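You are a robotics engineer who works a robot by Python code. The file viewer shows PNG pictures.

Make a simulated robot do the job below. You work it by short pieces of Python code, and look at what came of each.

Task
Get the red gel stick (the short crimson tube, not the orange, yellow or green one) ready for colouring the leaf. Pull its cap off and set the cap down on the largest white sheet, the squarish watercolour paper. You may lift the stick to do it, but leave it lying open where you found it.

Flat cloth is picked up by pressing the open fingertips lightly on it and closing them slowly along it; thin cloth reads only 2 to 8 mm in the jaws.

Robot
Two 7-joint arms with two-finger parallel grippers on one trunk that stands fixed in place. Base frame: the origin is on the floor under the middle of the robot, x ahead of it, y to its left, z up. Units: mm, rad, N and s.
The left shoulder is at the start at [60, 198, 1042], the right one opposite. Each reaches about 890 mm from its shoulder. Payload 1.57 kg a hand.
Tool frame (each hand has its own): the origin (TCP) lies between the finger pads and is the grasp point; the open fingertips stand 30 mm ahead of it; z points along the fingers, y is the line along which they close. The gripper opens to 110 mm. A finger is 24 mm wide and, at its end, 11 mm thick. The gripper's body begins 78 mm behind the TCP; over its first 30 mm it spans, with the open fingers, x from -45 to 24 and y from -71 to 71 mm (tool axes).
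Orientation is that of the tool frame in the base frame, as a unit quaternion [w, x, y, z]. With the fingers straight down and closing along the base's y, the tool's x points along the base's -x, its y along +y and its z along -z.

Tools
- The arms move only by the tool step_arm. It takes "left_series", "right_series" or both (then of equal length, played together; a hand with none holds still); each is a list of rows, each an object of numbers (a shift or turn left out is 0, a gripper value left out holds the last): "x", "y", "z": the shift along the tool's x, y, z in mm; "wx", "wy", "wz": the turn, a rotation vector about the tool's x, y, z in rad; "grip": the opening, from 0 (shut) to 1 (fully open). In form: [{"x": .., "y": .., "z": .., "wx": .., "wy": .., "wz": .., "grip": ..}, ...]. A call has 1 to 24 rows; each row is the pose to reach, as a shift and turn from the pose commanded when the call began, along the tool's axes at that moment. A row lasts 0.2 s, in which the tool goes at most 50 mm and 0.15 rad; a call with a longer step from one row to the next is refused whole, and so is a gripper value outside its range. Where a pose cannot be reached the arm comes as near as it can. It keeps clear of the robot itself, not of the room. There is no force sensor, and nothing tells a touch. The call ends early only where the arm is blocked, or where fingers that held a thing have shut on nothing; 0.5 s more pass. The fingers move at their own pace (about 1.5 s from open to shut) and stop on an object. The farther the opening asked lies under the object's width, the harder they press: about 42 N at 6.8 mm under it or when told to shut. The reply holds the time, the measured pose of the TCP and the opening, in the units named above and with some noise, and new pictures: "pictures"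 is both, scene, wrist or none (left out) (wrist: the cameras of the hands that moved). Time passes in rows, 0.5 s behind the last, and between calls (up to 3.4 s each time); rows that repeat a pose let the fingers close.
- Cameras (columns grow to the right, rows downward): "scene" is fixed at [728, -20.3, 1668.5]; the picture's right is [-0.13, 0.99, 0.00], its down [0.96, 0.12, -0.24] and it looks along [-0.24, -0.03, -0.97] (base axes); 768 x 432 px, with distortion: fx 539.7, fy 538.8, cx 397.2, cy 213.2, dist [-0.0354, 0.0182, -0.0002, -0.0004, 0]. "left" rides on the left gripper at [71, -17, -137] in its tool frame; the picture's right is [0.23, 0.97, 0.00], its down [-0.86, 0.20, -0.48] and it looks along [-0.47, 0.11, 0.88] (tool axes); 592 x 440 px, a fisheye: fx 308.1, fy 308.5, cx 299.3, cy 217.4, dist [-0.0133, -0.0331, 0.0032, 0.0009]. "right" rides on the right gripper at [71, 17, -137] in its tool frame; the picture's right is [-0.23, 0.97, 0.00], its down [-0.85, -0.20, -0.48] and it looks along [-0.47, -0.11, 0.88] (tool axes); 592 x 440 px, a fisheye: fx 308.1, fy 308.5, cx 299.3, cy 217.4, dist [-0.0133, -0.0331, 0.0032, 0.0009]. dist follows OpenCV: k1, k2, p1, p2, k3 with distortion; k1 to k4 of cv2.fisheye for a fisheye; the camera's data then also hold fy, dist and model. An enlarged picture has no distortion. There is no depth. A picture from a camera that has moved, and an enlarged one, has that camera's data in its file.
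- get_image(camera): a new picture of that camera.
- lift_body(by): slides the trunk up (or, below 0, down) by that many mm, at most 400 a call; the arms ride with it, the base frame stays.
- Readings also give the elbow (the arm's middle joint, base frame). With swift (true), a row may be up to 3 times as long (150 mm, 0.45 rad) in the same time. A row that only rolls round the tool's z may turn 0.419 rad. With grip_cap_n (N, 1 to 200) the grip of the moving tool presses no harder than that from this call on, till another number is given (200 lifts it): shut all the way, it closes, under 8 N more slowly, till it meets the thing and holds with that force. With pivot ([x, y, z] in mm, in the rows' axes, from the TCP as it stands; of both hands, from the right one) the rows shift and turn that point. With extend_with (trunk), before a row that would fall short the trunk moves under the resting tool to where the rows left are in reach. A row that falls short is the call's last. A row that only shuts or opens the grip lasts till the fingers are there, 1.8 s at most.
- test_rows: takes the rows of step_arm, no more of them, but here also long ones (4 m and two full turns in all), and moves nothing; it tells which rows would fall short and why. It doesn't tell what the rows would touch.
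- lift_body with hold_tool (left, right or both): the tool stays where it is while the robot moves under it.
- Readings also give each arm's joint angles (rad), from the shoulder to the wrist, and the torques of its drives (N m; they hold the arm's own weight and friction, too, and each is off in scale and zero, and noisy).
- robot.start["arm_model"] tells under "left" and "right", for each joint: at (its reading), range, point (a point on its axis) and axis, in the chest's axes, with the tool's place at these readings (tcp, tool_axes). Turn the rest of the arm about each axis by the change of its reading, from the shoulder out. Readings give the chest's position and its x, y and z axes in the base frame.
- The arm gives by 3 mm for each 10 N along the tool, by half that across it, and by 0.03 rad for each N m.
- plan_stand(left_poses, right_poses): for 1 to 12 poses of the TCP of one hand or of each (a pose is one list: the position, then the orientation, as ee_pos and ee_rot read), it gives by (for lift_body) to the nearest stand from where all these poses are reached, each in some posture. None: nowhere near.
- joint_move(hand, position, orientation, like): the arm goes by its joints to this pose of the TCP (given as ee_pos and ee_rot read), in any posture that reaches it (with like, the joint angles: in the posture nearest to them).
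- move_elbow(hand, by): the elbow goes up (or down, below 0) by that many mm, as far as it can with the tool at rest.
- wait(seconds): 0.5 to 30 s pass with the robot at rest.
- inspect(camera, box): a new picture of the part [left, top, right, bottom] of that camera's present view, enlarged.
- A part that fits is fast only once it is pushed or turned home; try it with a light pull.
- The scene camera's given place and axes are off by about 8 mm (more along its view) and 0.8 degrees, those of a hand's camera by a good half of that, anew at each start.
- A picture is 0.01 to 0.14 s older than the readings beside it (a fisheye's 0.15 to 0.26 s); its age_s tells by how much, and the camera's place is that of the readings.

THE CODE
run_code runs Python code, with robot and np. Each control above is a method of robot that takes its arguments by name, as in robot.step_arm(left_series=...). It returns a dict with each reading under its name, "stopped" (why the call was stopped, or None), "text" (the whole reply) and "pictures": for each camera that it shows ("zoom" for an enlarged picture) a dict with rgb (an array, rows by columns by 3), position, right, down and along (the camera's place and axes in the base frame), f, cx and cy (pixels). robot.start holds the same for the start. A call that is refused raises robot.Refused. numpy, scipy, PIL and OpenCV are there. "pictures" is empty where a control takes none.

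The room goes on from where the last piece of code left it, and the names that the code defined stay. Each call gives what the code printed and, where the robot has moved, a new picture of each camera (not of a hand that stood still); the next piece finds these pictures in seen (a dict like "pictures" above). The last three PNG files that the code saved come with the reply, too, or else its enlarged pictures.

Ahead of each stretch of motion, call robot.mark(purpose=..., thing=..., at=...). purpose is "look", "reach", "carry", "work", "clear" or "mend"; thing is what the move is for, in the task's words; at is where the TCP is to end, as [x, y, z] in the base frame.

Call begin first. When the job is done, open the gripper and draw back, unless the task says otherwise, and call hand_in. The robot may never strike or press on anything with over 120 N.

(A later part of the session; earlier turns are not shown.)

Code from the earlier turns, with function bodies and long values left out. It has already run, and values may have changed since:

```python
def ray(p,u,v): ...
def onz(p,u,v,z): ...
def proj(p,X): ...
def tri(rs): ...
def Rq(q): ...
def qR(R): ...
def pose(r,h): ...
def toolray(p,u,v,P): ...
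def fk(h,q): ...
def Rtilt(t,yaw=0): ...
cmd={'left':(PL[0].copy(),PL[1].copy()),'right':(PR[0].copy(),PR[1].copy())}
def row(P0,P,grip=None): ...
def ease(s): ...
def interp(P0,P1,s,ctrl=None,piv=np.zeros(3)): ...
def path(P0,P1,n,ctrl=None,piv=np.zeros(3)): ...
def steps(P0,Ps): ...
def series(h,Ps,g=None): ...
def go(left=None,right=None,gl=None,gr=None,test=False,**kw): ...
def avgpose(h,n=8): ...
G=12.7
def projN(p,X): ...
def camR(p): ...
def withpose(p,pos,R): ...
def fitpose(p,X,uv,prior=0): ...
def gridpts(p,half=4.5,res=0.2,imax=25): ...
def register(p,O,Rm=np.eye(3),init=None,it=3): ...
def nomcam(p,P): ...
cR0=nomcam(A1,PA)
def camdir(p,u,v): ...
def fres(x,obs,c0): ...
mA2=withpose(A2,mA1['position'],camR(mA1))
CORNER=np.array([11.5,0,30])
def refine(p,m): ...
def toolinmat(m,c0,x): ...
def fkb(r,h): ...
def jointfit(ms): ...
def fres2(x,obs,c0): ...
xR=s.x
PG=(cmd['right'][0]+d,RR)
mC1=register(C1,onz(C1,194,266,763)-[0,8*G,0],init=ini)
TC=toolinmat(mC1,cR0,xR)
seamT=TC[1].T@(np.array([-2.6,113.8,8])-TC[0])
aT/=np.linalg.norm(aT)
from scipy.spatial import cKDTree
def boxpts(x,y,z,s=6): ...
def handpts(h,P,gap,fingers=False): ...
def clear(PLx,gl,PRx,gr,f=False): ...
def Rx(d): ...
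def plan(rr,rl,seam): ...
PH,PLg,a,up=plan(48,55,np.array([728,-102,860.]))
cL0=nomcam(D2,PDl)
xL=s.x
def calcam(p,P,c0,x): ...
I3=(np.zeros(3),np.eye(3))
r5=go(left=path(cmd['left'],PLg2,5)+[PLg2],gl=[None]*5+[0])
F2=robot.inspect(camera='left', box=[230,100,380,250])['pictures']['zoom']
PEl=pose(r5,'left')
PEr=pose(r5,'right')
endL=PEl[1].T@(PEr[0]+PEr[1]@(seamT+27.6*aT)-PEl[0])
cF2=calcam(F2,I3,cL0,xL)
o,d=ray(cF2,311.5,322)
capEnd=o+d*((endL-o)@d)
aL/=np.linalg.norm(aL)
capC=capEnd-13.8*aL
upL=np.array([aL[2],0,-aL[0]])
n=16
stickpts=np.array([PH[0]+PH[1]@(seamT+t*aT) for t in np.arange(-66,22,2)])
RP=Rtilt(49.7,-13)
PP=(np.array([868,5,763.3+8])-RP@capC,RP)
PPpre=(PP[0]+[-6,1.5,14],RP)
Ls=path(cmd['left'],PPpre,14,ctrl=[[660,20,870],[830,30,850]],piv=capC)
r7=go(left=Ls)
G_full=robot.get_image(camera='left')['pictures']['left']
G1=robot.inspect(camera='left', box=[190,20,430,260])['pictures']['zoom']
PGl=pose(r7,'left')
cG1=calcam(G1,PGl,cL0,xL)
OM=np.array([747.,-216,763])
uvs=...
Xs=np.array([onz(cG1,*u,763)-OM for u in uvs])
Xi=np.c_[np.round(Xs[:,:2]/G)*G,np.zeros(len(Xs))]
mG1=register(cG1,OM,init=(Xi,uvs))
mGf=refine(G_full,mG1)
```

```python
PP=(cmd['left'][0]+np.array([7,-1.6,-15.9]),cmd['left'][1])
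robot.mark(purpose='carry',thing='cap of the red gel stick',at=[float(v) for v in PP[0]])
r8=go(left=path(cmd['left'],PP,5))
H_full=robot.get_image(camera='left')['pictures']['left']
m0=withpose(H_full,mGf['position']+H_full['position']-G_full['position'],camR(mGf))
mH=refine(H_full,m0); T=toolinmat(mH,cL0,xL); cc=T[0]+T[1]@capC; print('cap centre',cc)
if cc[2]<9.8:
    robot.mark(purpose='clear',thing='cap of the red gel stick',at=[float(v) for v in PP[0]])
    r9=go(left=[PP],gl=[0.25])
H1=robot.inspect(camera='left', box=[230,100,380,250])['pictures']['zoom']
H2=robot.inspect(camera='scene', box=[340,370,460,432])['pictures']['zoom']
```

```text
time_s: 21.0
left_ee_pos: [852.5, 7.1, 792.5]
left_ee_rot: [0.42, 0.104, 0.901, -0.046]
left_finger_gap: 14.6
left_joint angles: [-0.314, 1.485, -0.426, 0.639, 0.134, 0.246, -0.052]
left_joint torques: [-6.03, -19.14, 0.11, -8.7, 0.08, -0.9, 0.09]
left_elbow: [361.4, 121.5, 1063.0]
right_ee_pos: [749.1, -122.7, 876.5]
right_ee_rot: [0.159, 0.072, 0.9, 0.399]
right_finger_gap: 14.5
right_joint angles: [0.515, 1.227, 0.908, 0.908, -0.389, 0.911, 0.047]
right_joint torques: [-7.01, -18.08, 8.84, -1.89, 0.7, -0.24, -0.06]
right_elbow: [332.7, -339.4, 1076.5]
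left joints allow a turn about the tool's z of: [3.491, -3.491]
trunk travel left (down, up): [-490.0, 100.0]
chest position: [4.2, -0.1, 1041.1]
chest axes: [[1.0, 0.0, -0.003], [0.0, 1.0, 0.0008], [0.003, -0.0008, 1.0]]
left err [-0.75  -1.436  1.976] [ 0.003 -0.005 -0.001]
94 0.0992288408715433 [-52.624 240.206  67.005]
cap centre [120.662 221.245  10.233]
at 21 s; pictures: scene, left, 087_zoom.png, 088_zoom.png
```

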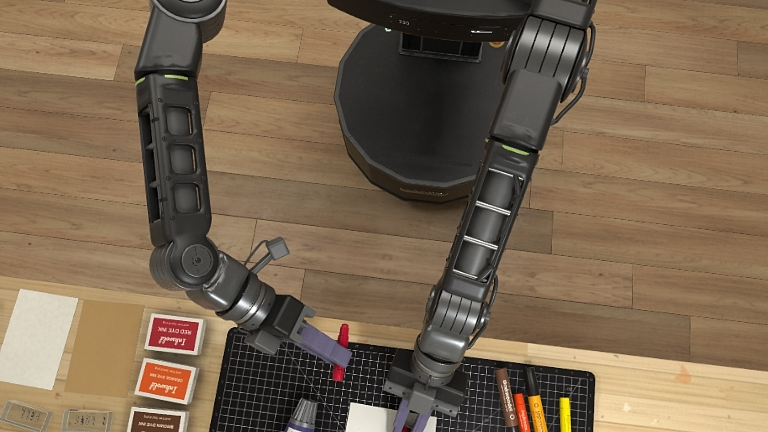

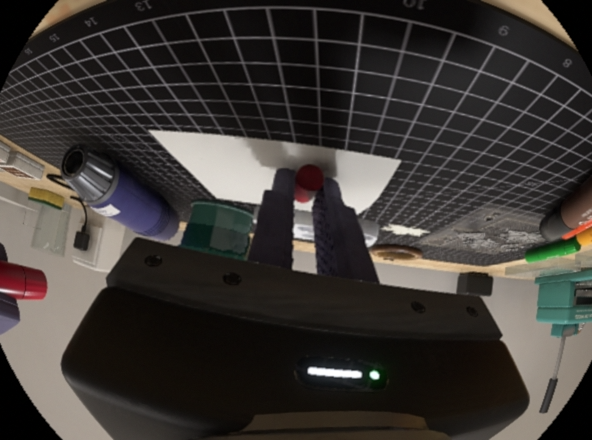

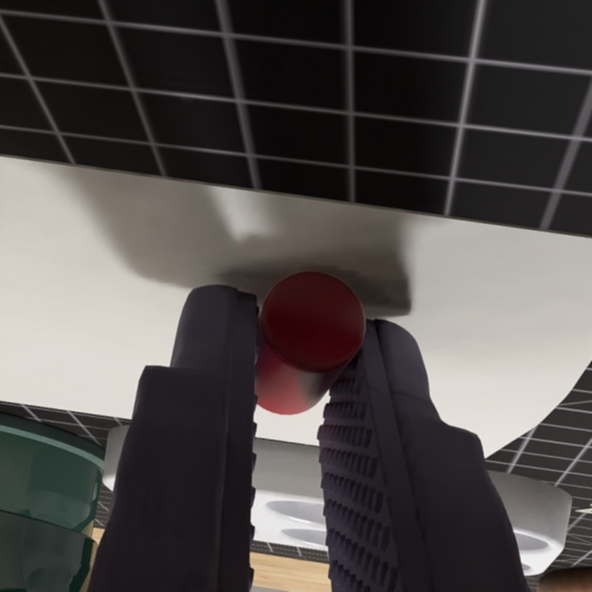

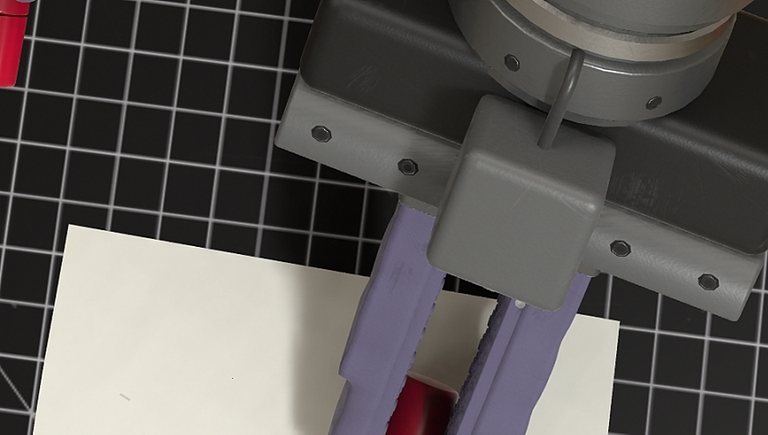

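```python
PP=(cmd['left'][0]+np.array([0,0,-1.7]),cmd['left'][1])
robot.mark(purpose='carry',thing='cap of the red gel stick',at=[float(v) for v in PP[0]])
r9=go(left=[PP,PP],gl=[None,0.25])
H3_full=robot.get_image(camera='left')['pictures']['left']
mH=refine(H3_full,mH); T=toolinmat(mH,cL0,xL); print('cap centre if held',T[0]+T[1]@capC)
H3=robot.inspect(camera='left', box=[230,100,380,250])['pictures']['zoom']
H4=robot.inspect(camera='scene', box=[340,370,460,432])['pictures']['zoom']
```

```text
time_s: 21.8
left_ee_pos: [852.9, 9.6, 792.3]
left_ee_rot: [0.419, 0.103, 0.901, -0.046]
left_finger_gap: 27.3
left_joint angles: [-0.309, 1.491, -0.422, 0.627, 0.136, 0.253, -0.056]
left_joint torques: [-6.36, -15.89, 0.85, -6.36, 0.14, -0.07, 0.09]
left_elbow: [362.3, 120.5, 1059.6]
right_ee_pos: [749.0, -122.5, 876.4]
right_ee_rot: [0.159, 0.072, 0.9, 0.399]
right_finger_gap: 14.5
right_joint angles: [0.513, 1.229, 0.908, 0.904, -0.389, 0.911, 0.047]
right_joint torques: [-7.31, -18.61, 9.19, -1.73, 0.62, -0.3, 0.01]
right_elbow: [332.7, -339.4, 1076.5]
left joints allow a turn about the tool's z of: [3.491, -3.491]
trunk travel left (down, up): [-490.0, 100.0]
chest position: [3.8, 0.0, 1041.1]
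chest axes: [[1.0, 0.0002, -0.0026], [-0.0002, 1.0, 0.0007], [0.0026, -0.0007, 1.0]]
left err [-0.35   1.064  3.476] [ 0.003 -0.003  0.001]
94 0.10825139321277166 [-50.995 241.475  66.015]
cap centre if held [122.334 222.736   9.298]
at 22 s; pictures: scene, left, 092_zoom.png, 093_zoom.png
```

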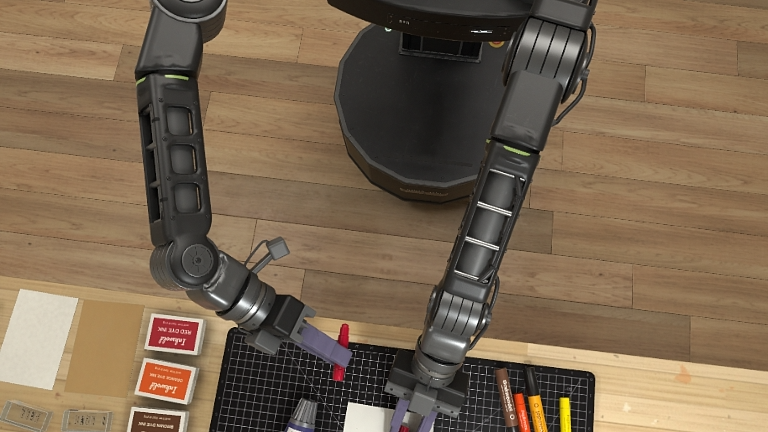

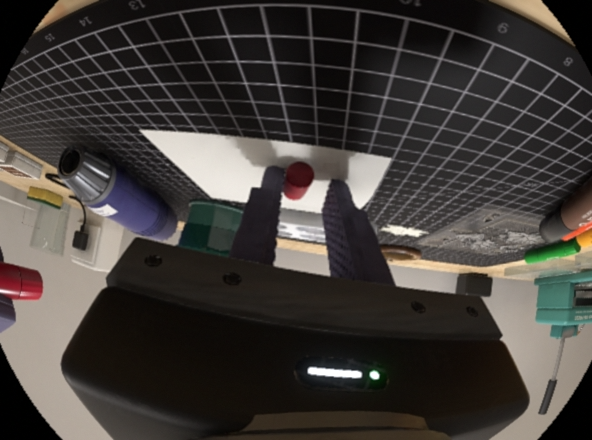

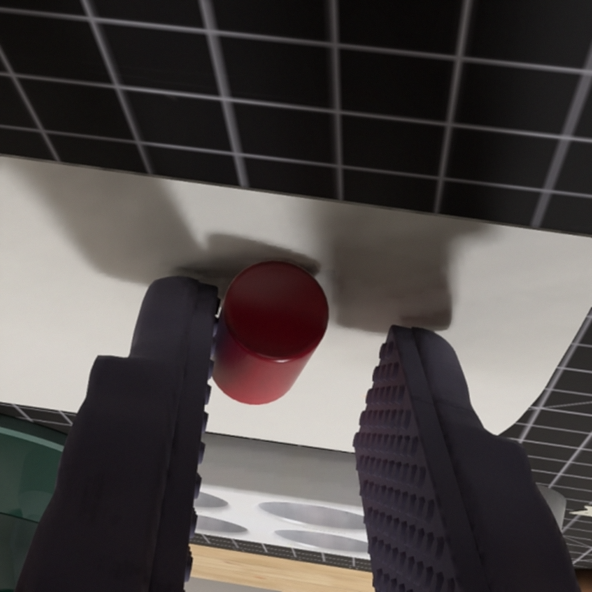

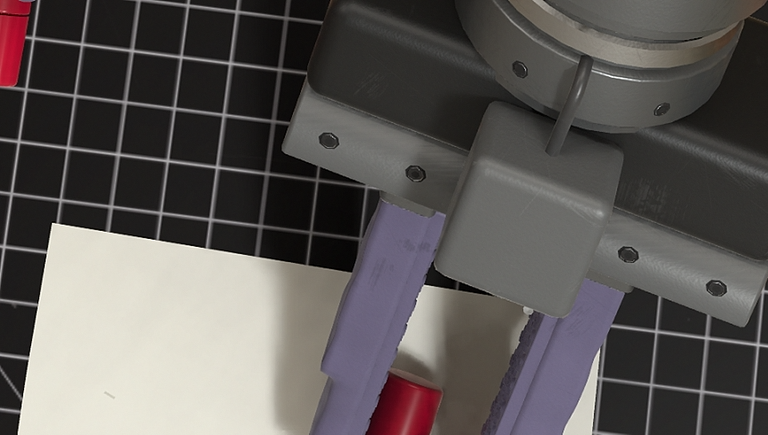

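```python
P0=cmd['left']; yl=P0[1][:,1]
Ls=[(P0[0]+[0,0,4],P0[1]),(P0[0]+[-1,0,11]-2.5*yl,P0[1]),(P0[0]+[-4,1,22]-3*yl,P0[1])]
Pa=Ls[-1]; PLend=(np.array([690,150,950.]),Rtilt(35,-8))
m=11
Ls+=[interp(Pa,PLend,np.sin(np.pi/2*(i+1)/m)**1.25,ctrl=[Pa[0]+[-15,4,50]]) for i in range(m)]
print([round(clear(l,60,PH,15,True)) for l in Ls]); print(np.round([np.linalg.norm(b[0]-a[0]) for a,b in zip(Ls[:-1],Ls[1:])]))
go(left=Ls,test=True)
robot.mark(purpose='clear',thing='cap of the red gel stick',at=[float(v) for v in PLend[0]])
r10=go(left=Ls,gl=[None]*5+list(np.linspace(0.34,1,len(Ls)-5)))
J1=robot.inspect(camera='scene', box=[340,370,460,432])['pictures']['zoom']
J2=robot.inspect(camera='right', box=[210,80,380,250])['pictures']['zoom']
```

```text
[22, 18, 17, 18, 21, 35, 57, 83, 99, 119, 142, 162, 176, 180]
[ 8. 11. 10. 16. 23. 29. 33. 36. 35. 32. 25. 16.  6.]
left max step (np.float64(35.578524660642636), 0.03524329875176994)
every row is in reach
time_s: 25.0
left_ee_pos: [689.2, 149.9, 949.9]
left_ee_rot: [0.303, 0.067, 0.95, -0.021]
left_finger_gap: 110.0
left_joint angles: [-0.567, 0.623, -0.593, 1.602, 0.079, 0.407, -0.143]
left_joint torques: [-4.42, -11.44, 0.62, -8.9, 0.0, -0.65, 0.11]
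left_elbow: [242.7, 189.5, 1293.2]
right_ee_pos: [749.1, -122.4, 876.3]
right_ee_rot: [0.159, 0.072, 0.9, 0.399]
right_finger_gap: 14.5
right_joint angles: [0.513, 1.23, 0.908, 0.902, -0.389, 0.913, 0.047]
right_joint torques: [-6.85, -18.33, 8.79, -1.54, 0.66, -0.34, 0.02]
right_elbow: [335.3, -338.5, 1079.8]
left joints allow a turn about the tool's z of: [3.491, -3.84]
trunk travel left (down, up): [-490.0, 100.0]
chest position: [3.8, 0.3, 1041.5]
chest axes: [[1.0, 0.0, -0.0026], [0.0, 1.0, 0.0004], [0.0026, -0.0004, 1.0]]
left err [-0.8 -0.1 -0.1] [-0.    -0.007 -0.001]
at 25 s; pictures: scene, left, 097_zoom.png, 098_zoom.png
```

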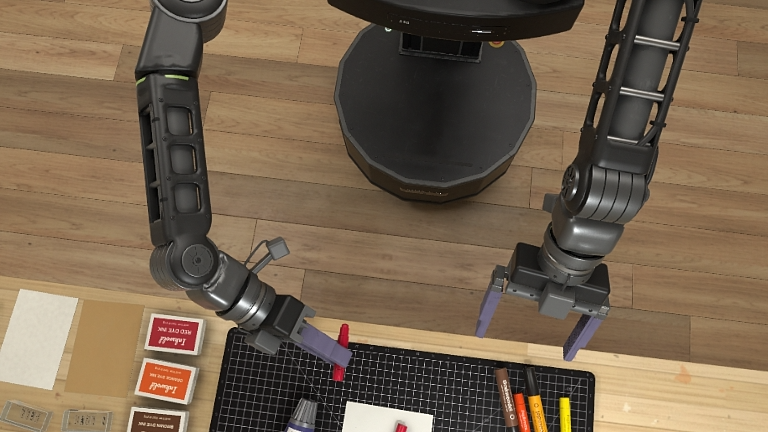

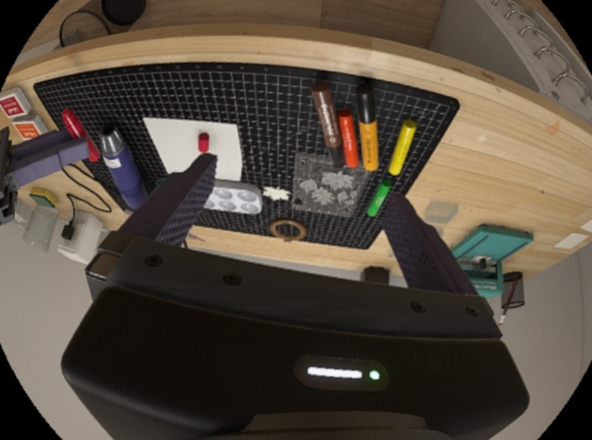

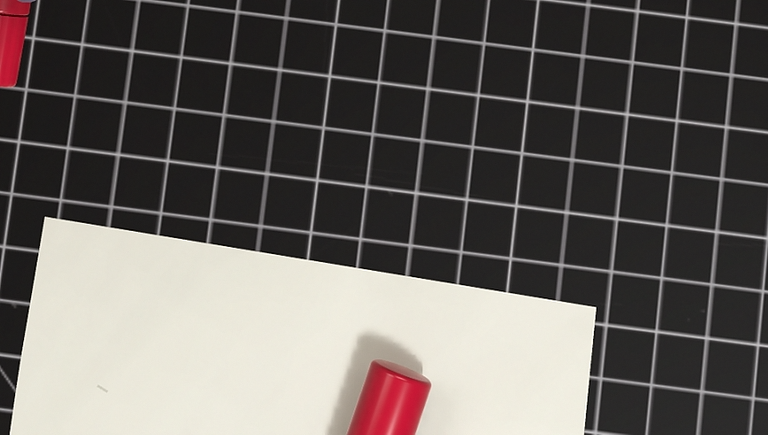

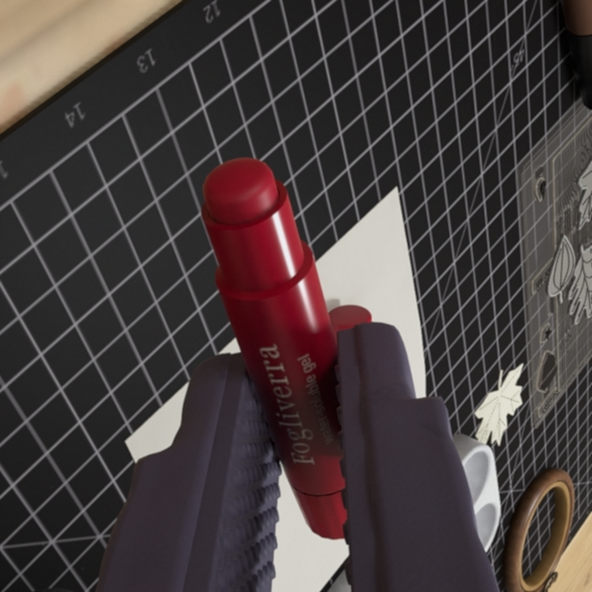

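```python
P0=cmd['right']; n=12; Rs=[]
for i in range(n):
    s=ease((i+1)/n); p,_R=interp(P0,PG,s,[[746,-101,830]],seamT); c=p+_R@seamT
    R=interp(P0,PG,ease(min(1,(i+1)/10)))[1]; Rs.append((c-R@seamT,R))
print([round(handpts('right',p,15,True)[:,2].min()-762) for p in Rs])
go(right=Rs,test=True)
robot.mark(purpose='carry',thing='red gel stick',at=[float(v) for v in PG[0]])
r11=go(right=Rs)
K1=robot.inspect(camera='right', box=[210,80,380,250])['pictures']['zoom']
mK1=refine(K1,mC1); T=toolinmat(mK1,cR0,xR); print('corner now',T[0]+T[1]@CORNER,'at pick',TC[0]+TC[1]@CORNER,'axis',T[1]@aT)
```

```text
[77, 74, 70, 64, 56, 47, 37, 26, 16, 8, 2, 0]
right max step (np.float64(12.160608834328153), 0.12944073591503116)
every row is in reach
time_s: 27.8
left_ee_pos: [689.2, 150.4, 949.8]
left_ee_rot: [0.303, 0.067, 0.95, -0.021]
left_finger_gap: 110.0
left_joint angles: [-0.569, 0.625, -0.593, 1.602, 0.077, 0.408, -0.141]
left_joint torques: [-3.76, -11.47, 1.06, -8.85, 0.12, -0.73, 0.06]
left_elbow: [242.7, 189.5, 1293.2]
right_ee_pos: [767.6, -102.7, 795.4]
right_ee_rot: [0.175, 0.002, 0.985, -0.002]
right_finger_gap: 14.5
right_joint angles: [-0.021, 1.304, 0.33, 0.698, -0.857, 0.958, 0.442]
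right_joint torques: [-6.63, -18.25, 4.44, -3.81, -0.05, 0.01, -0.1]
right_elbow: [364.5, -195.3, 1091.9]
right joints allow a turn about the tool's z of: [2.618, -3.491]
trunk travel left (down, up): [-490.0, 100.0]
chest position: [3.5, 0.2, 1042.0]
chest axes: [[1.0, 0.0001, -0.0025], [-0.0001, 1.0, -0.0001], [0.0025, 0.0001, 1.0]]
right err [-0.542 -2.111  1.14 ] [-0.003 -0.003 -0.005]
22 0.19295565467347786 [-92.286 132.303 134.898]
corner now [ 19.981 113.853   0.009] at pick [ 19.858 113.533  -0.042] axis [-1.     0.007  0.004]
at 28 s; pictures: scene, right, 102_zoom.png
```

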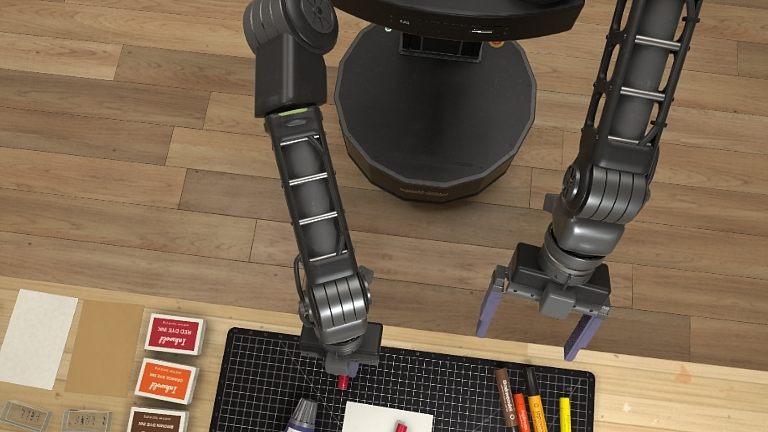

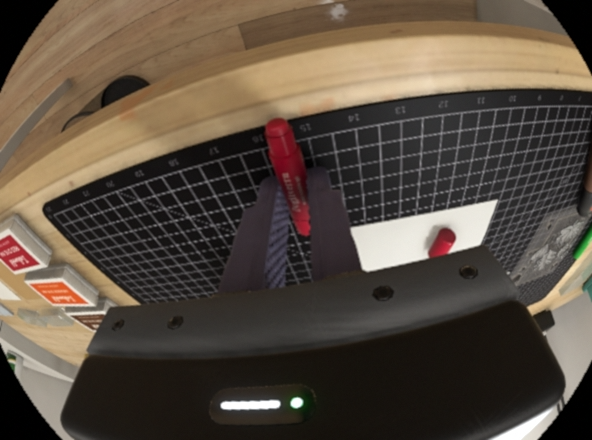

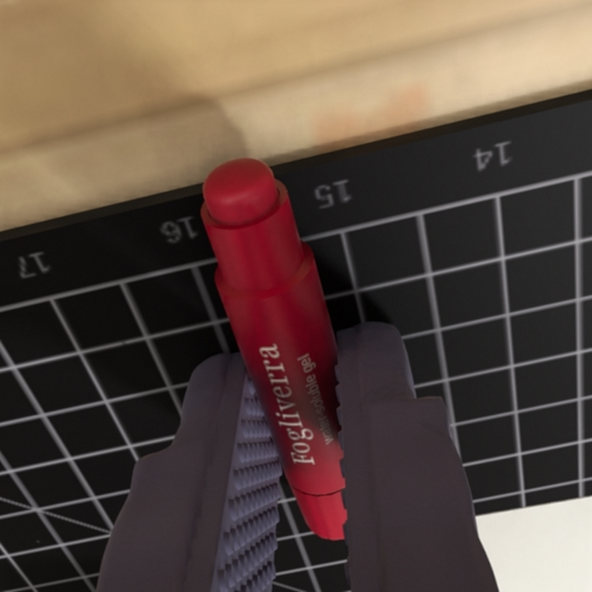

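```python
PRend=(np.array([670,-200,950.]),Rtilt(20))
robot.mark(purpose='clear',thing='red gel stick',at=[float(v) for v in PRend[0]])
r12=go(right=[PG],gr=[0.26])
K2=robot.inspect(camera='right', box=[210,80,380,250])['pictures']['zoom']
```

```text
time_s: 28.8
left_ee_pos: [689.3, 150.0, 949.6]
left_ee_rot: [0.303, 0.067, 0.95, -0.022]
left_finger_gap: 110.0
left_joint angles: [-0.567, 0.625, -0.593, 1.6, 0.077, 0.408, -0.141]
left_joint torques: [-4.15, -12.26, 0.9, -8.57, 0.06, -0.72, 0.06]
left_elbow: [242.7, 189.5, 1293.2]
right_ee_pos: [767.0, -103.8, 794.0]
right_ee_rot: [0.175, 0.002, 0.985, -0.002]
right_finger_gap: 28.2
right_joint angles: [-0.021, 1.309, 0.332, 0.688, -0.855, 0.963, 0.436]
right_joint torques: [-8.3, -17.22, 4.6, -3.02, 0.13, -0.31, 0.08]
right_elbow: [365.6, -200.5, 1091.0]
right joints allow a turn about the tool's z of: [2.618, -3.491]
trunk travel left (down, up): [-490.0, 100.0]
chest position: [3.4, -0.0, 1042.0]
chest axes: [[1.0, -0.0001, -0.0024], [0.0001, 1.0, 0.0], [0.0024, 0.0, 1.0]]
right err [-1.142 -3.211 -0.26 ] [-0.003 -0.003 -0.005]
at 29 s; pictures: scene, right, 105_zoom.png
```

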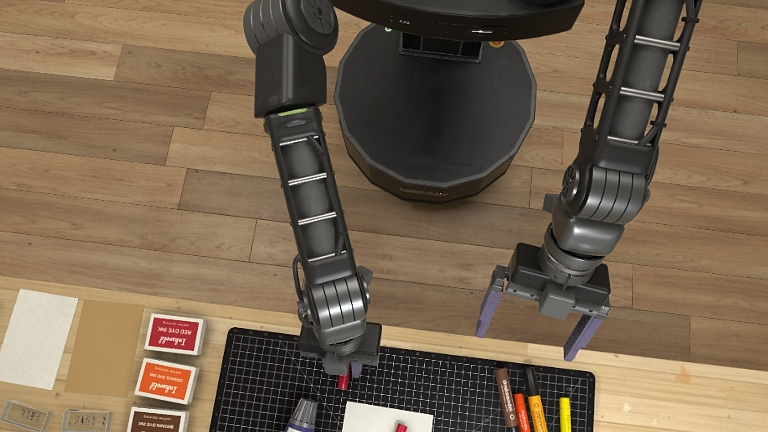

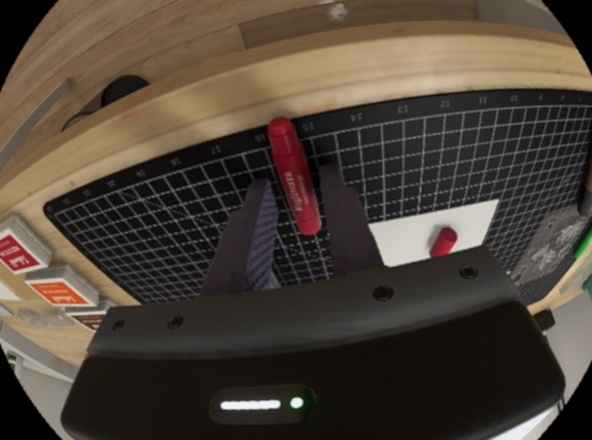

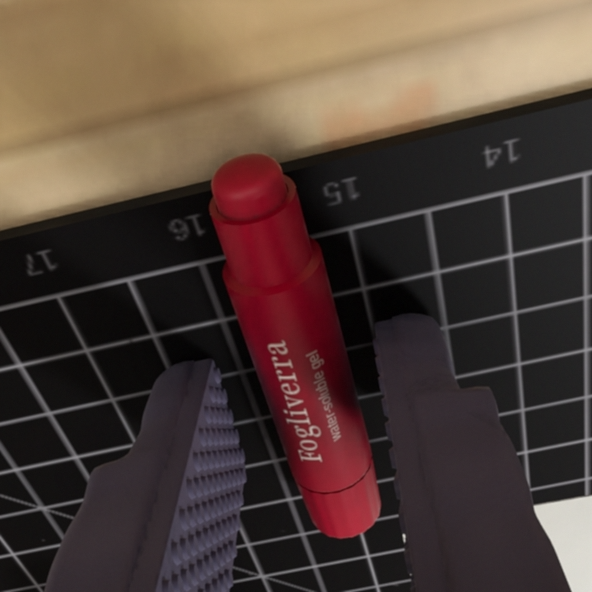

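```python
P0=cmd['right']
Rs=[(P0[0]+[-1,0.5,4],P0[1]),(P0[0]+[-3,1,12],P0[1]),(P0[0]+[-7,1,24],P0[1])]
Pa=Rs[-1]; m=9
Rs+=[interp(Pa,PRend,np.sin(np.pi/2*(i+1)/m)**1.2,ctrl=[Pa[0]+[-18,0,55]]) for i in range(m)]
r13=go(right=Rs,gr=[None]*3+list(np.linspace(0.34,1,m)))
L1=robot.inspect(camera='scene', box=[310,322,382,394])['pictures']['zoom']
L2=robot.inspect(camera='scene', box=[200,300,620,432])['pictures']['zoom']
L3=robot.inspect(camera='left', box=[90,60,290,240])['pictures']['zoom']
```

```text
time_s: 31.5
left_ee_pos: [689.3, 149.9, 949.7]
left_ee_rot: [0.303, 0.067, 0.95, -0.022]
left_finger_gap: 110.0
left_joint angles: [-0.567, 0.627, -0.593, 1.599, 0.077, 0.408, -0.141]
left_joint torques: [-4.15, -11.83, 0.76, -8.61, 0.08, -0.76, 0.07]
left_elbow: [242.7, 189.5, 1293.2]
right_ee_pos: [667.8, -199.9, 951.1]
right_ee_rot: [0.176, 0.002, 0.984, -0.001]
right_finger_gap: 109.8
right_joint angles: [0.204, 0.634, 0.429, 1.398, -0.785, 0.953, 0.456]
right_joint torques: [-6.38, -15.07, 6.3, -4.76, -0.09, -0.29, -0.06]
right_elbow: [266.0, -302.1, 1250.4]
right joints allow a turn about the tool's z of: [3.491, -3.665]
trunk travel left (down, up): [-490.0, 100.0]
chest position: [3.2, -0.2, 1042.1]
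chest axes: [[1.0, 0.0, -0.0022], [0.0, 1.0, 0.0003], [0.0022, -0.0003, 1.0]]
right err [-2.2  0.1  1.1] [-0.001 -0.005 -0.004]
at 32 s; pictures: scene, right, 108_zoom.png, 109_zoom.png, 110_zoom.png
```

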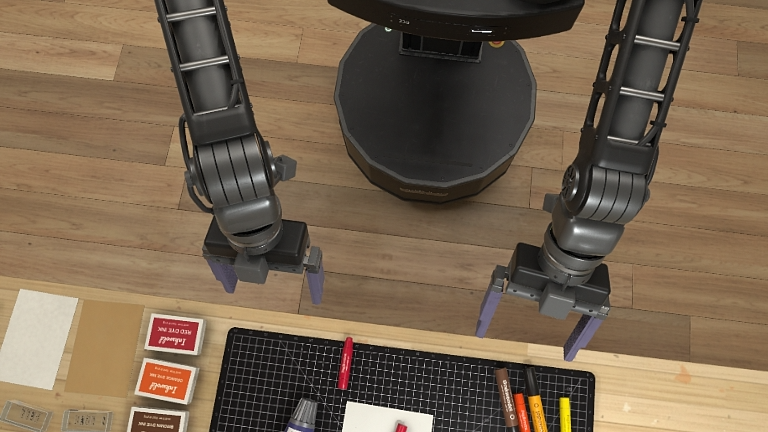

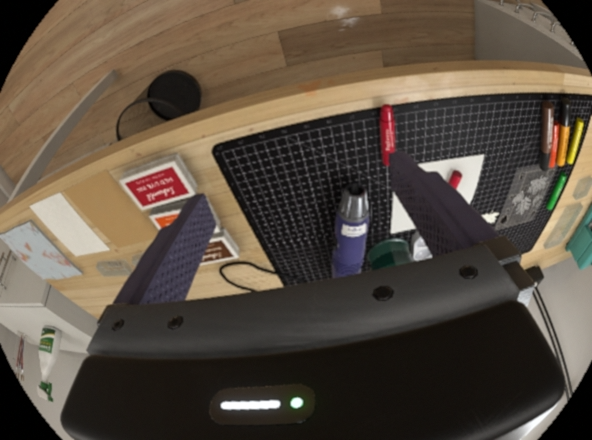

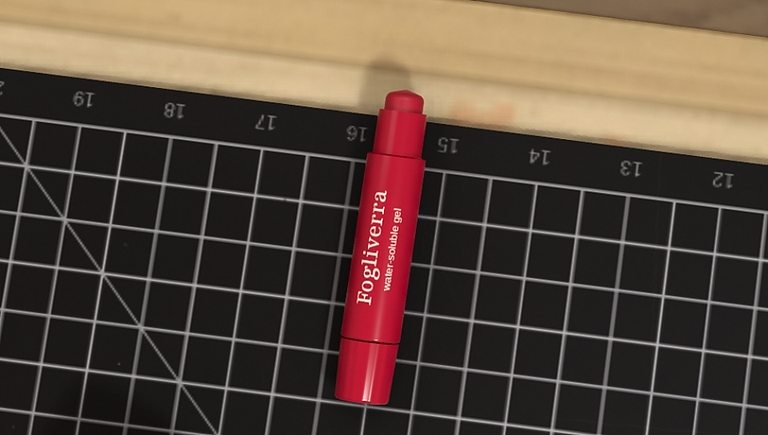

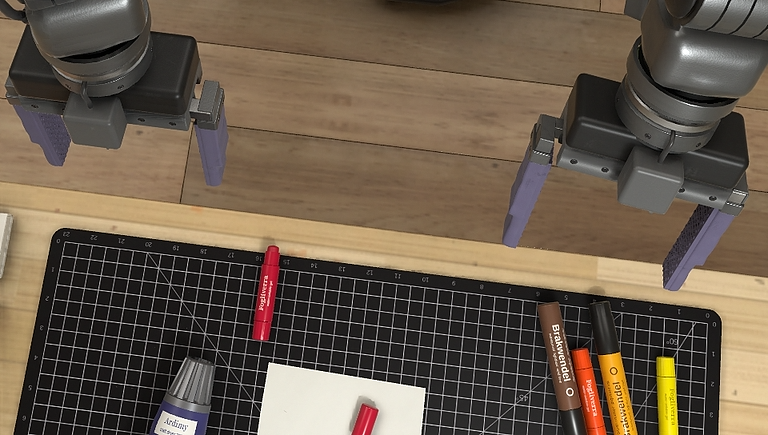

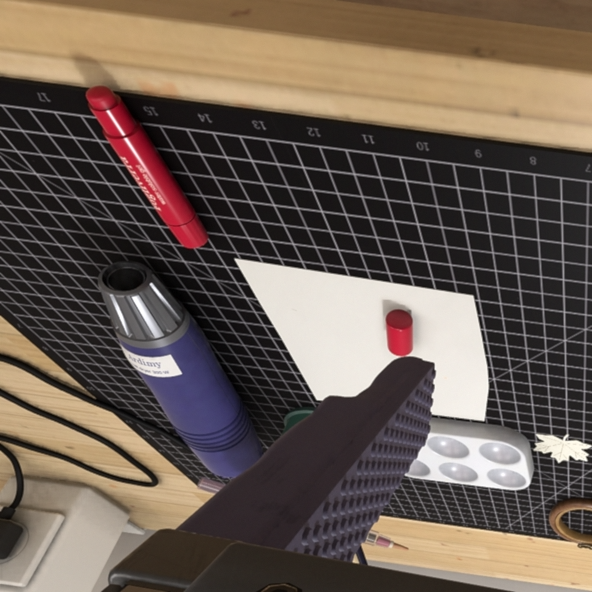

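Request:
hand_in()

```text
Handed in.
```

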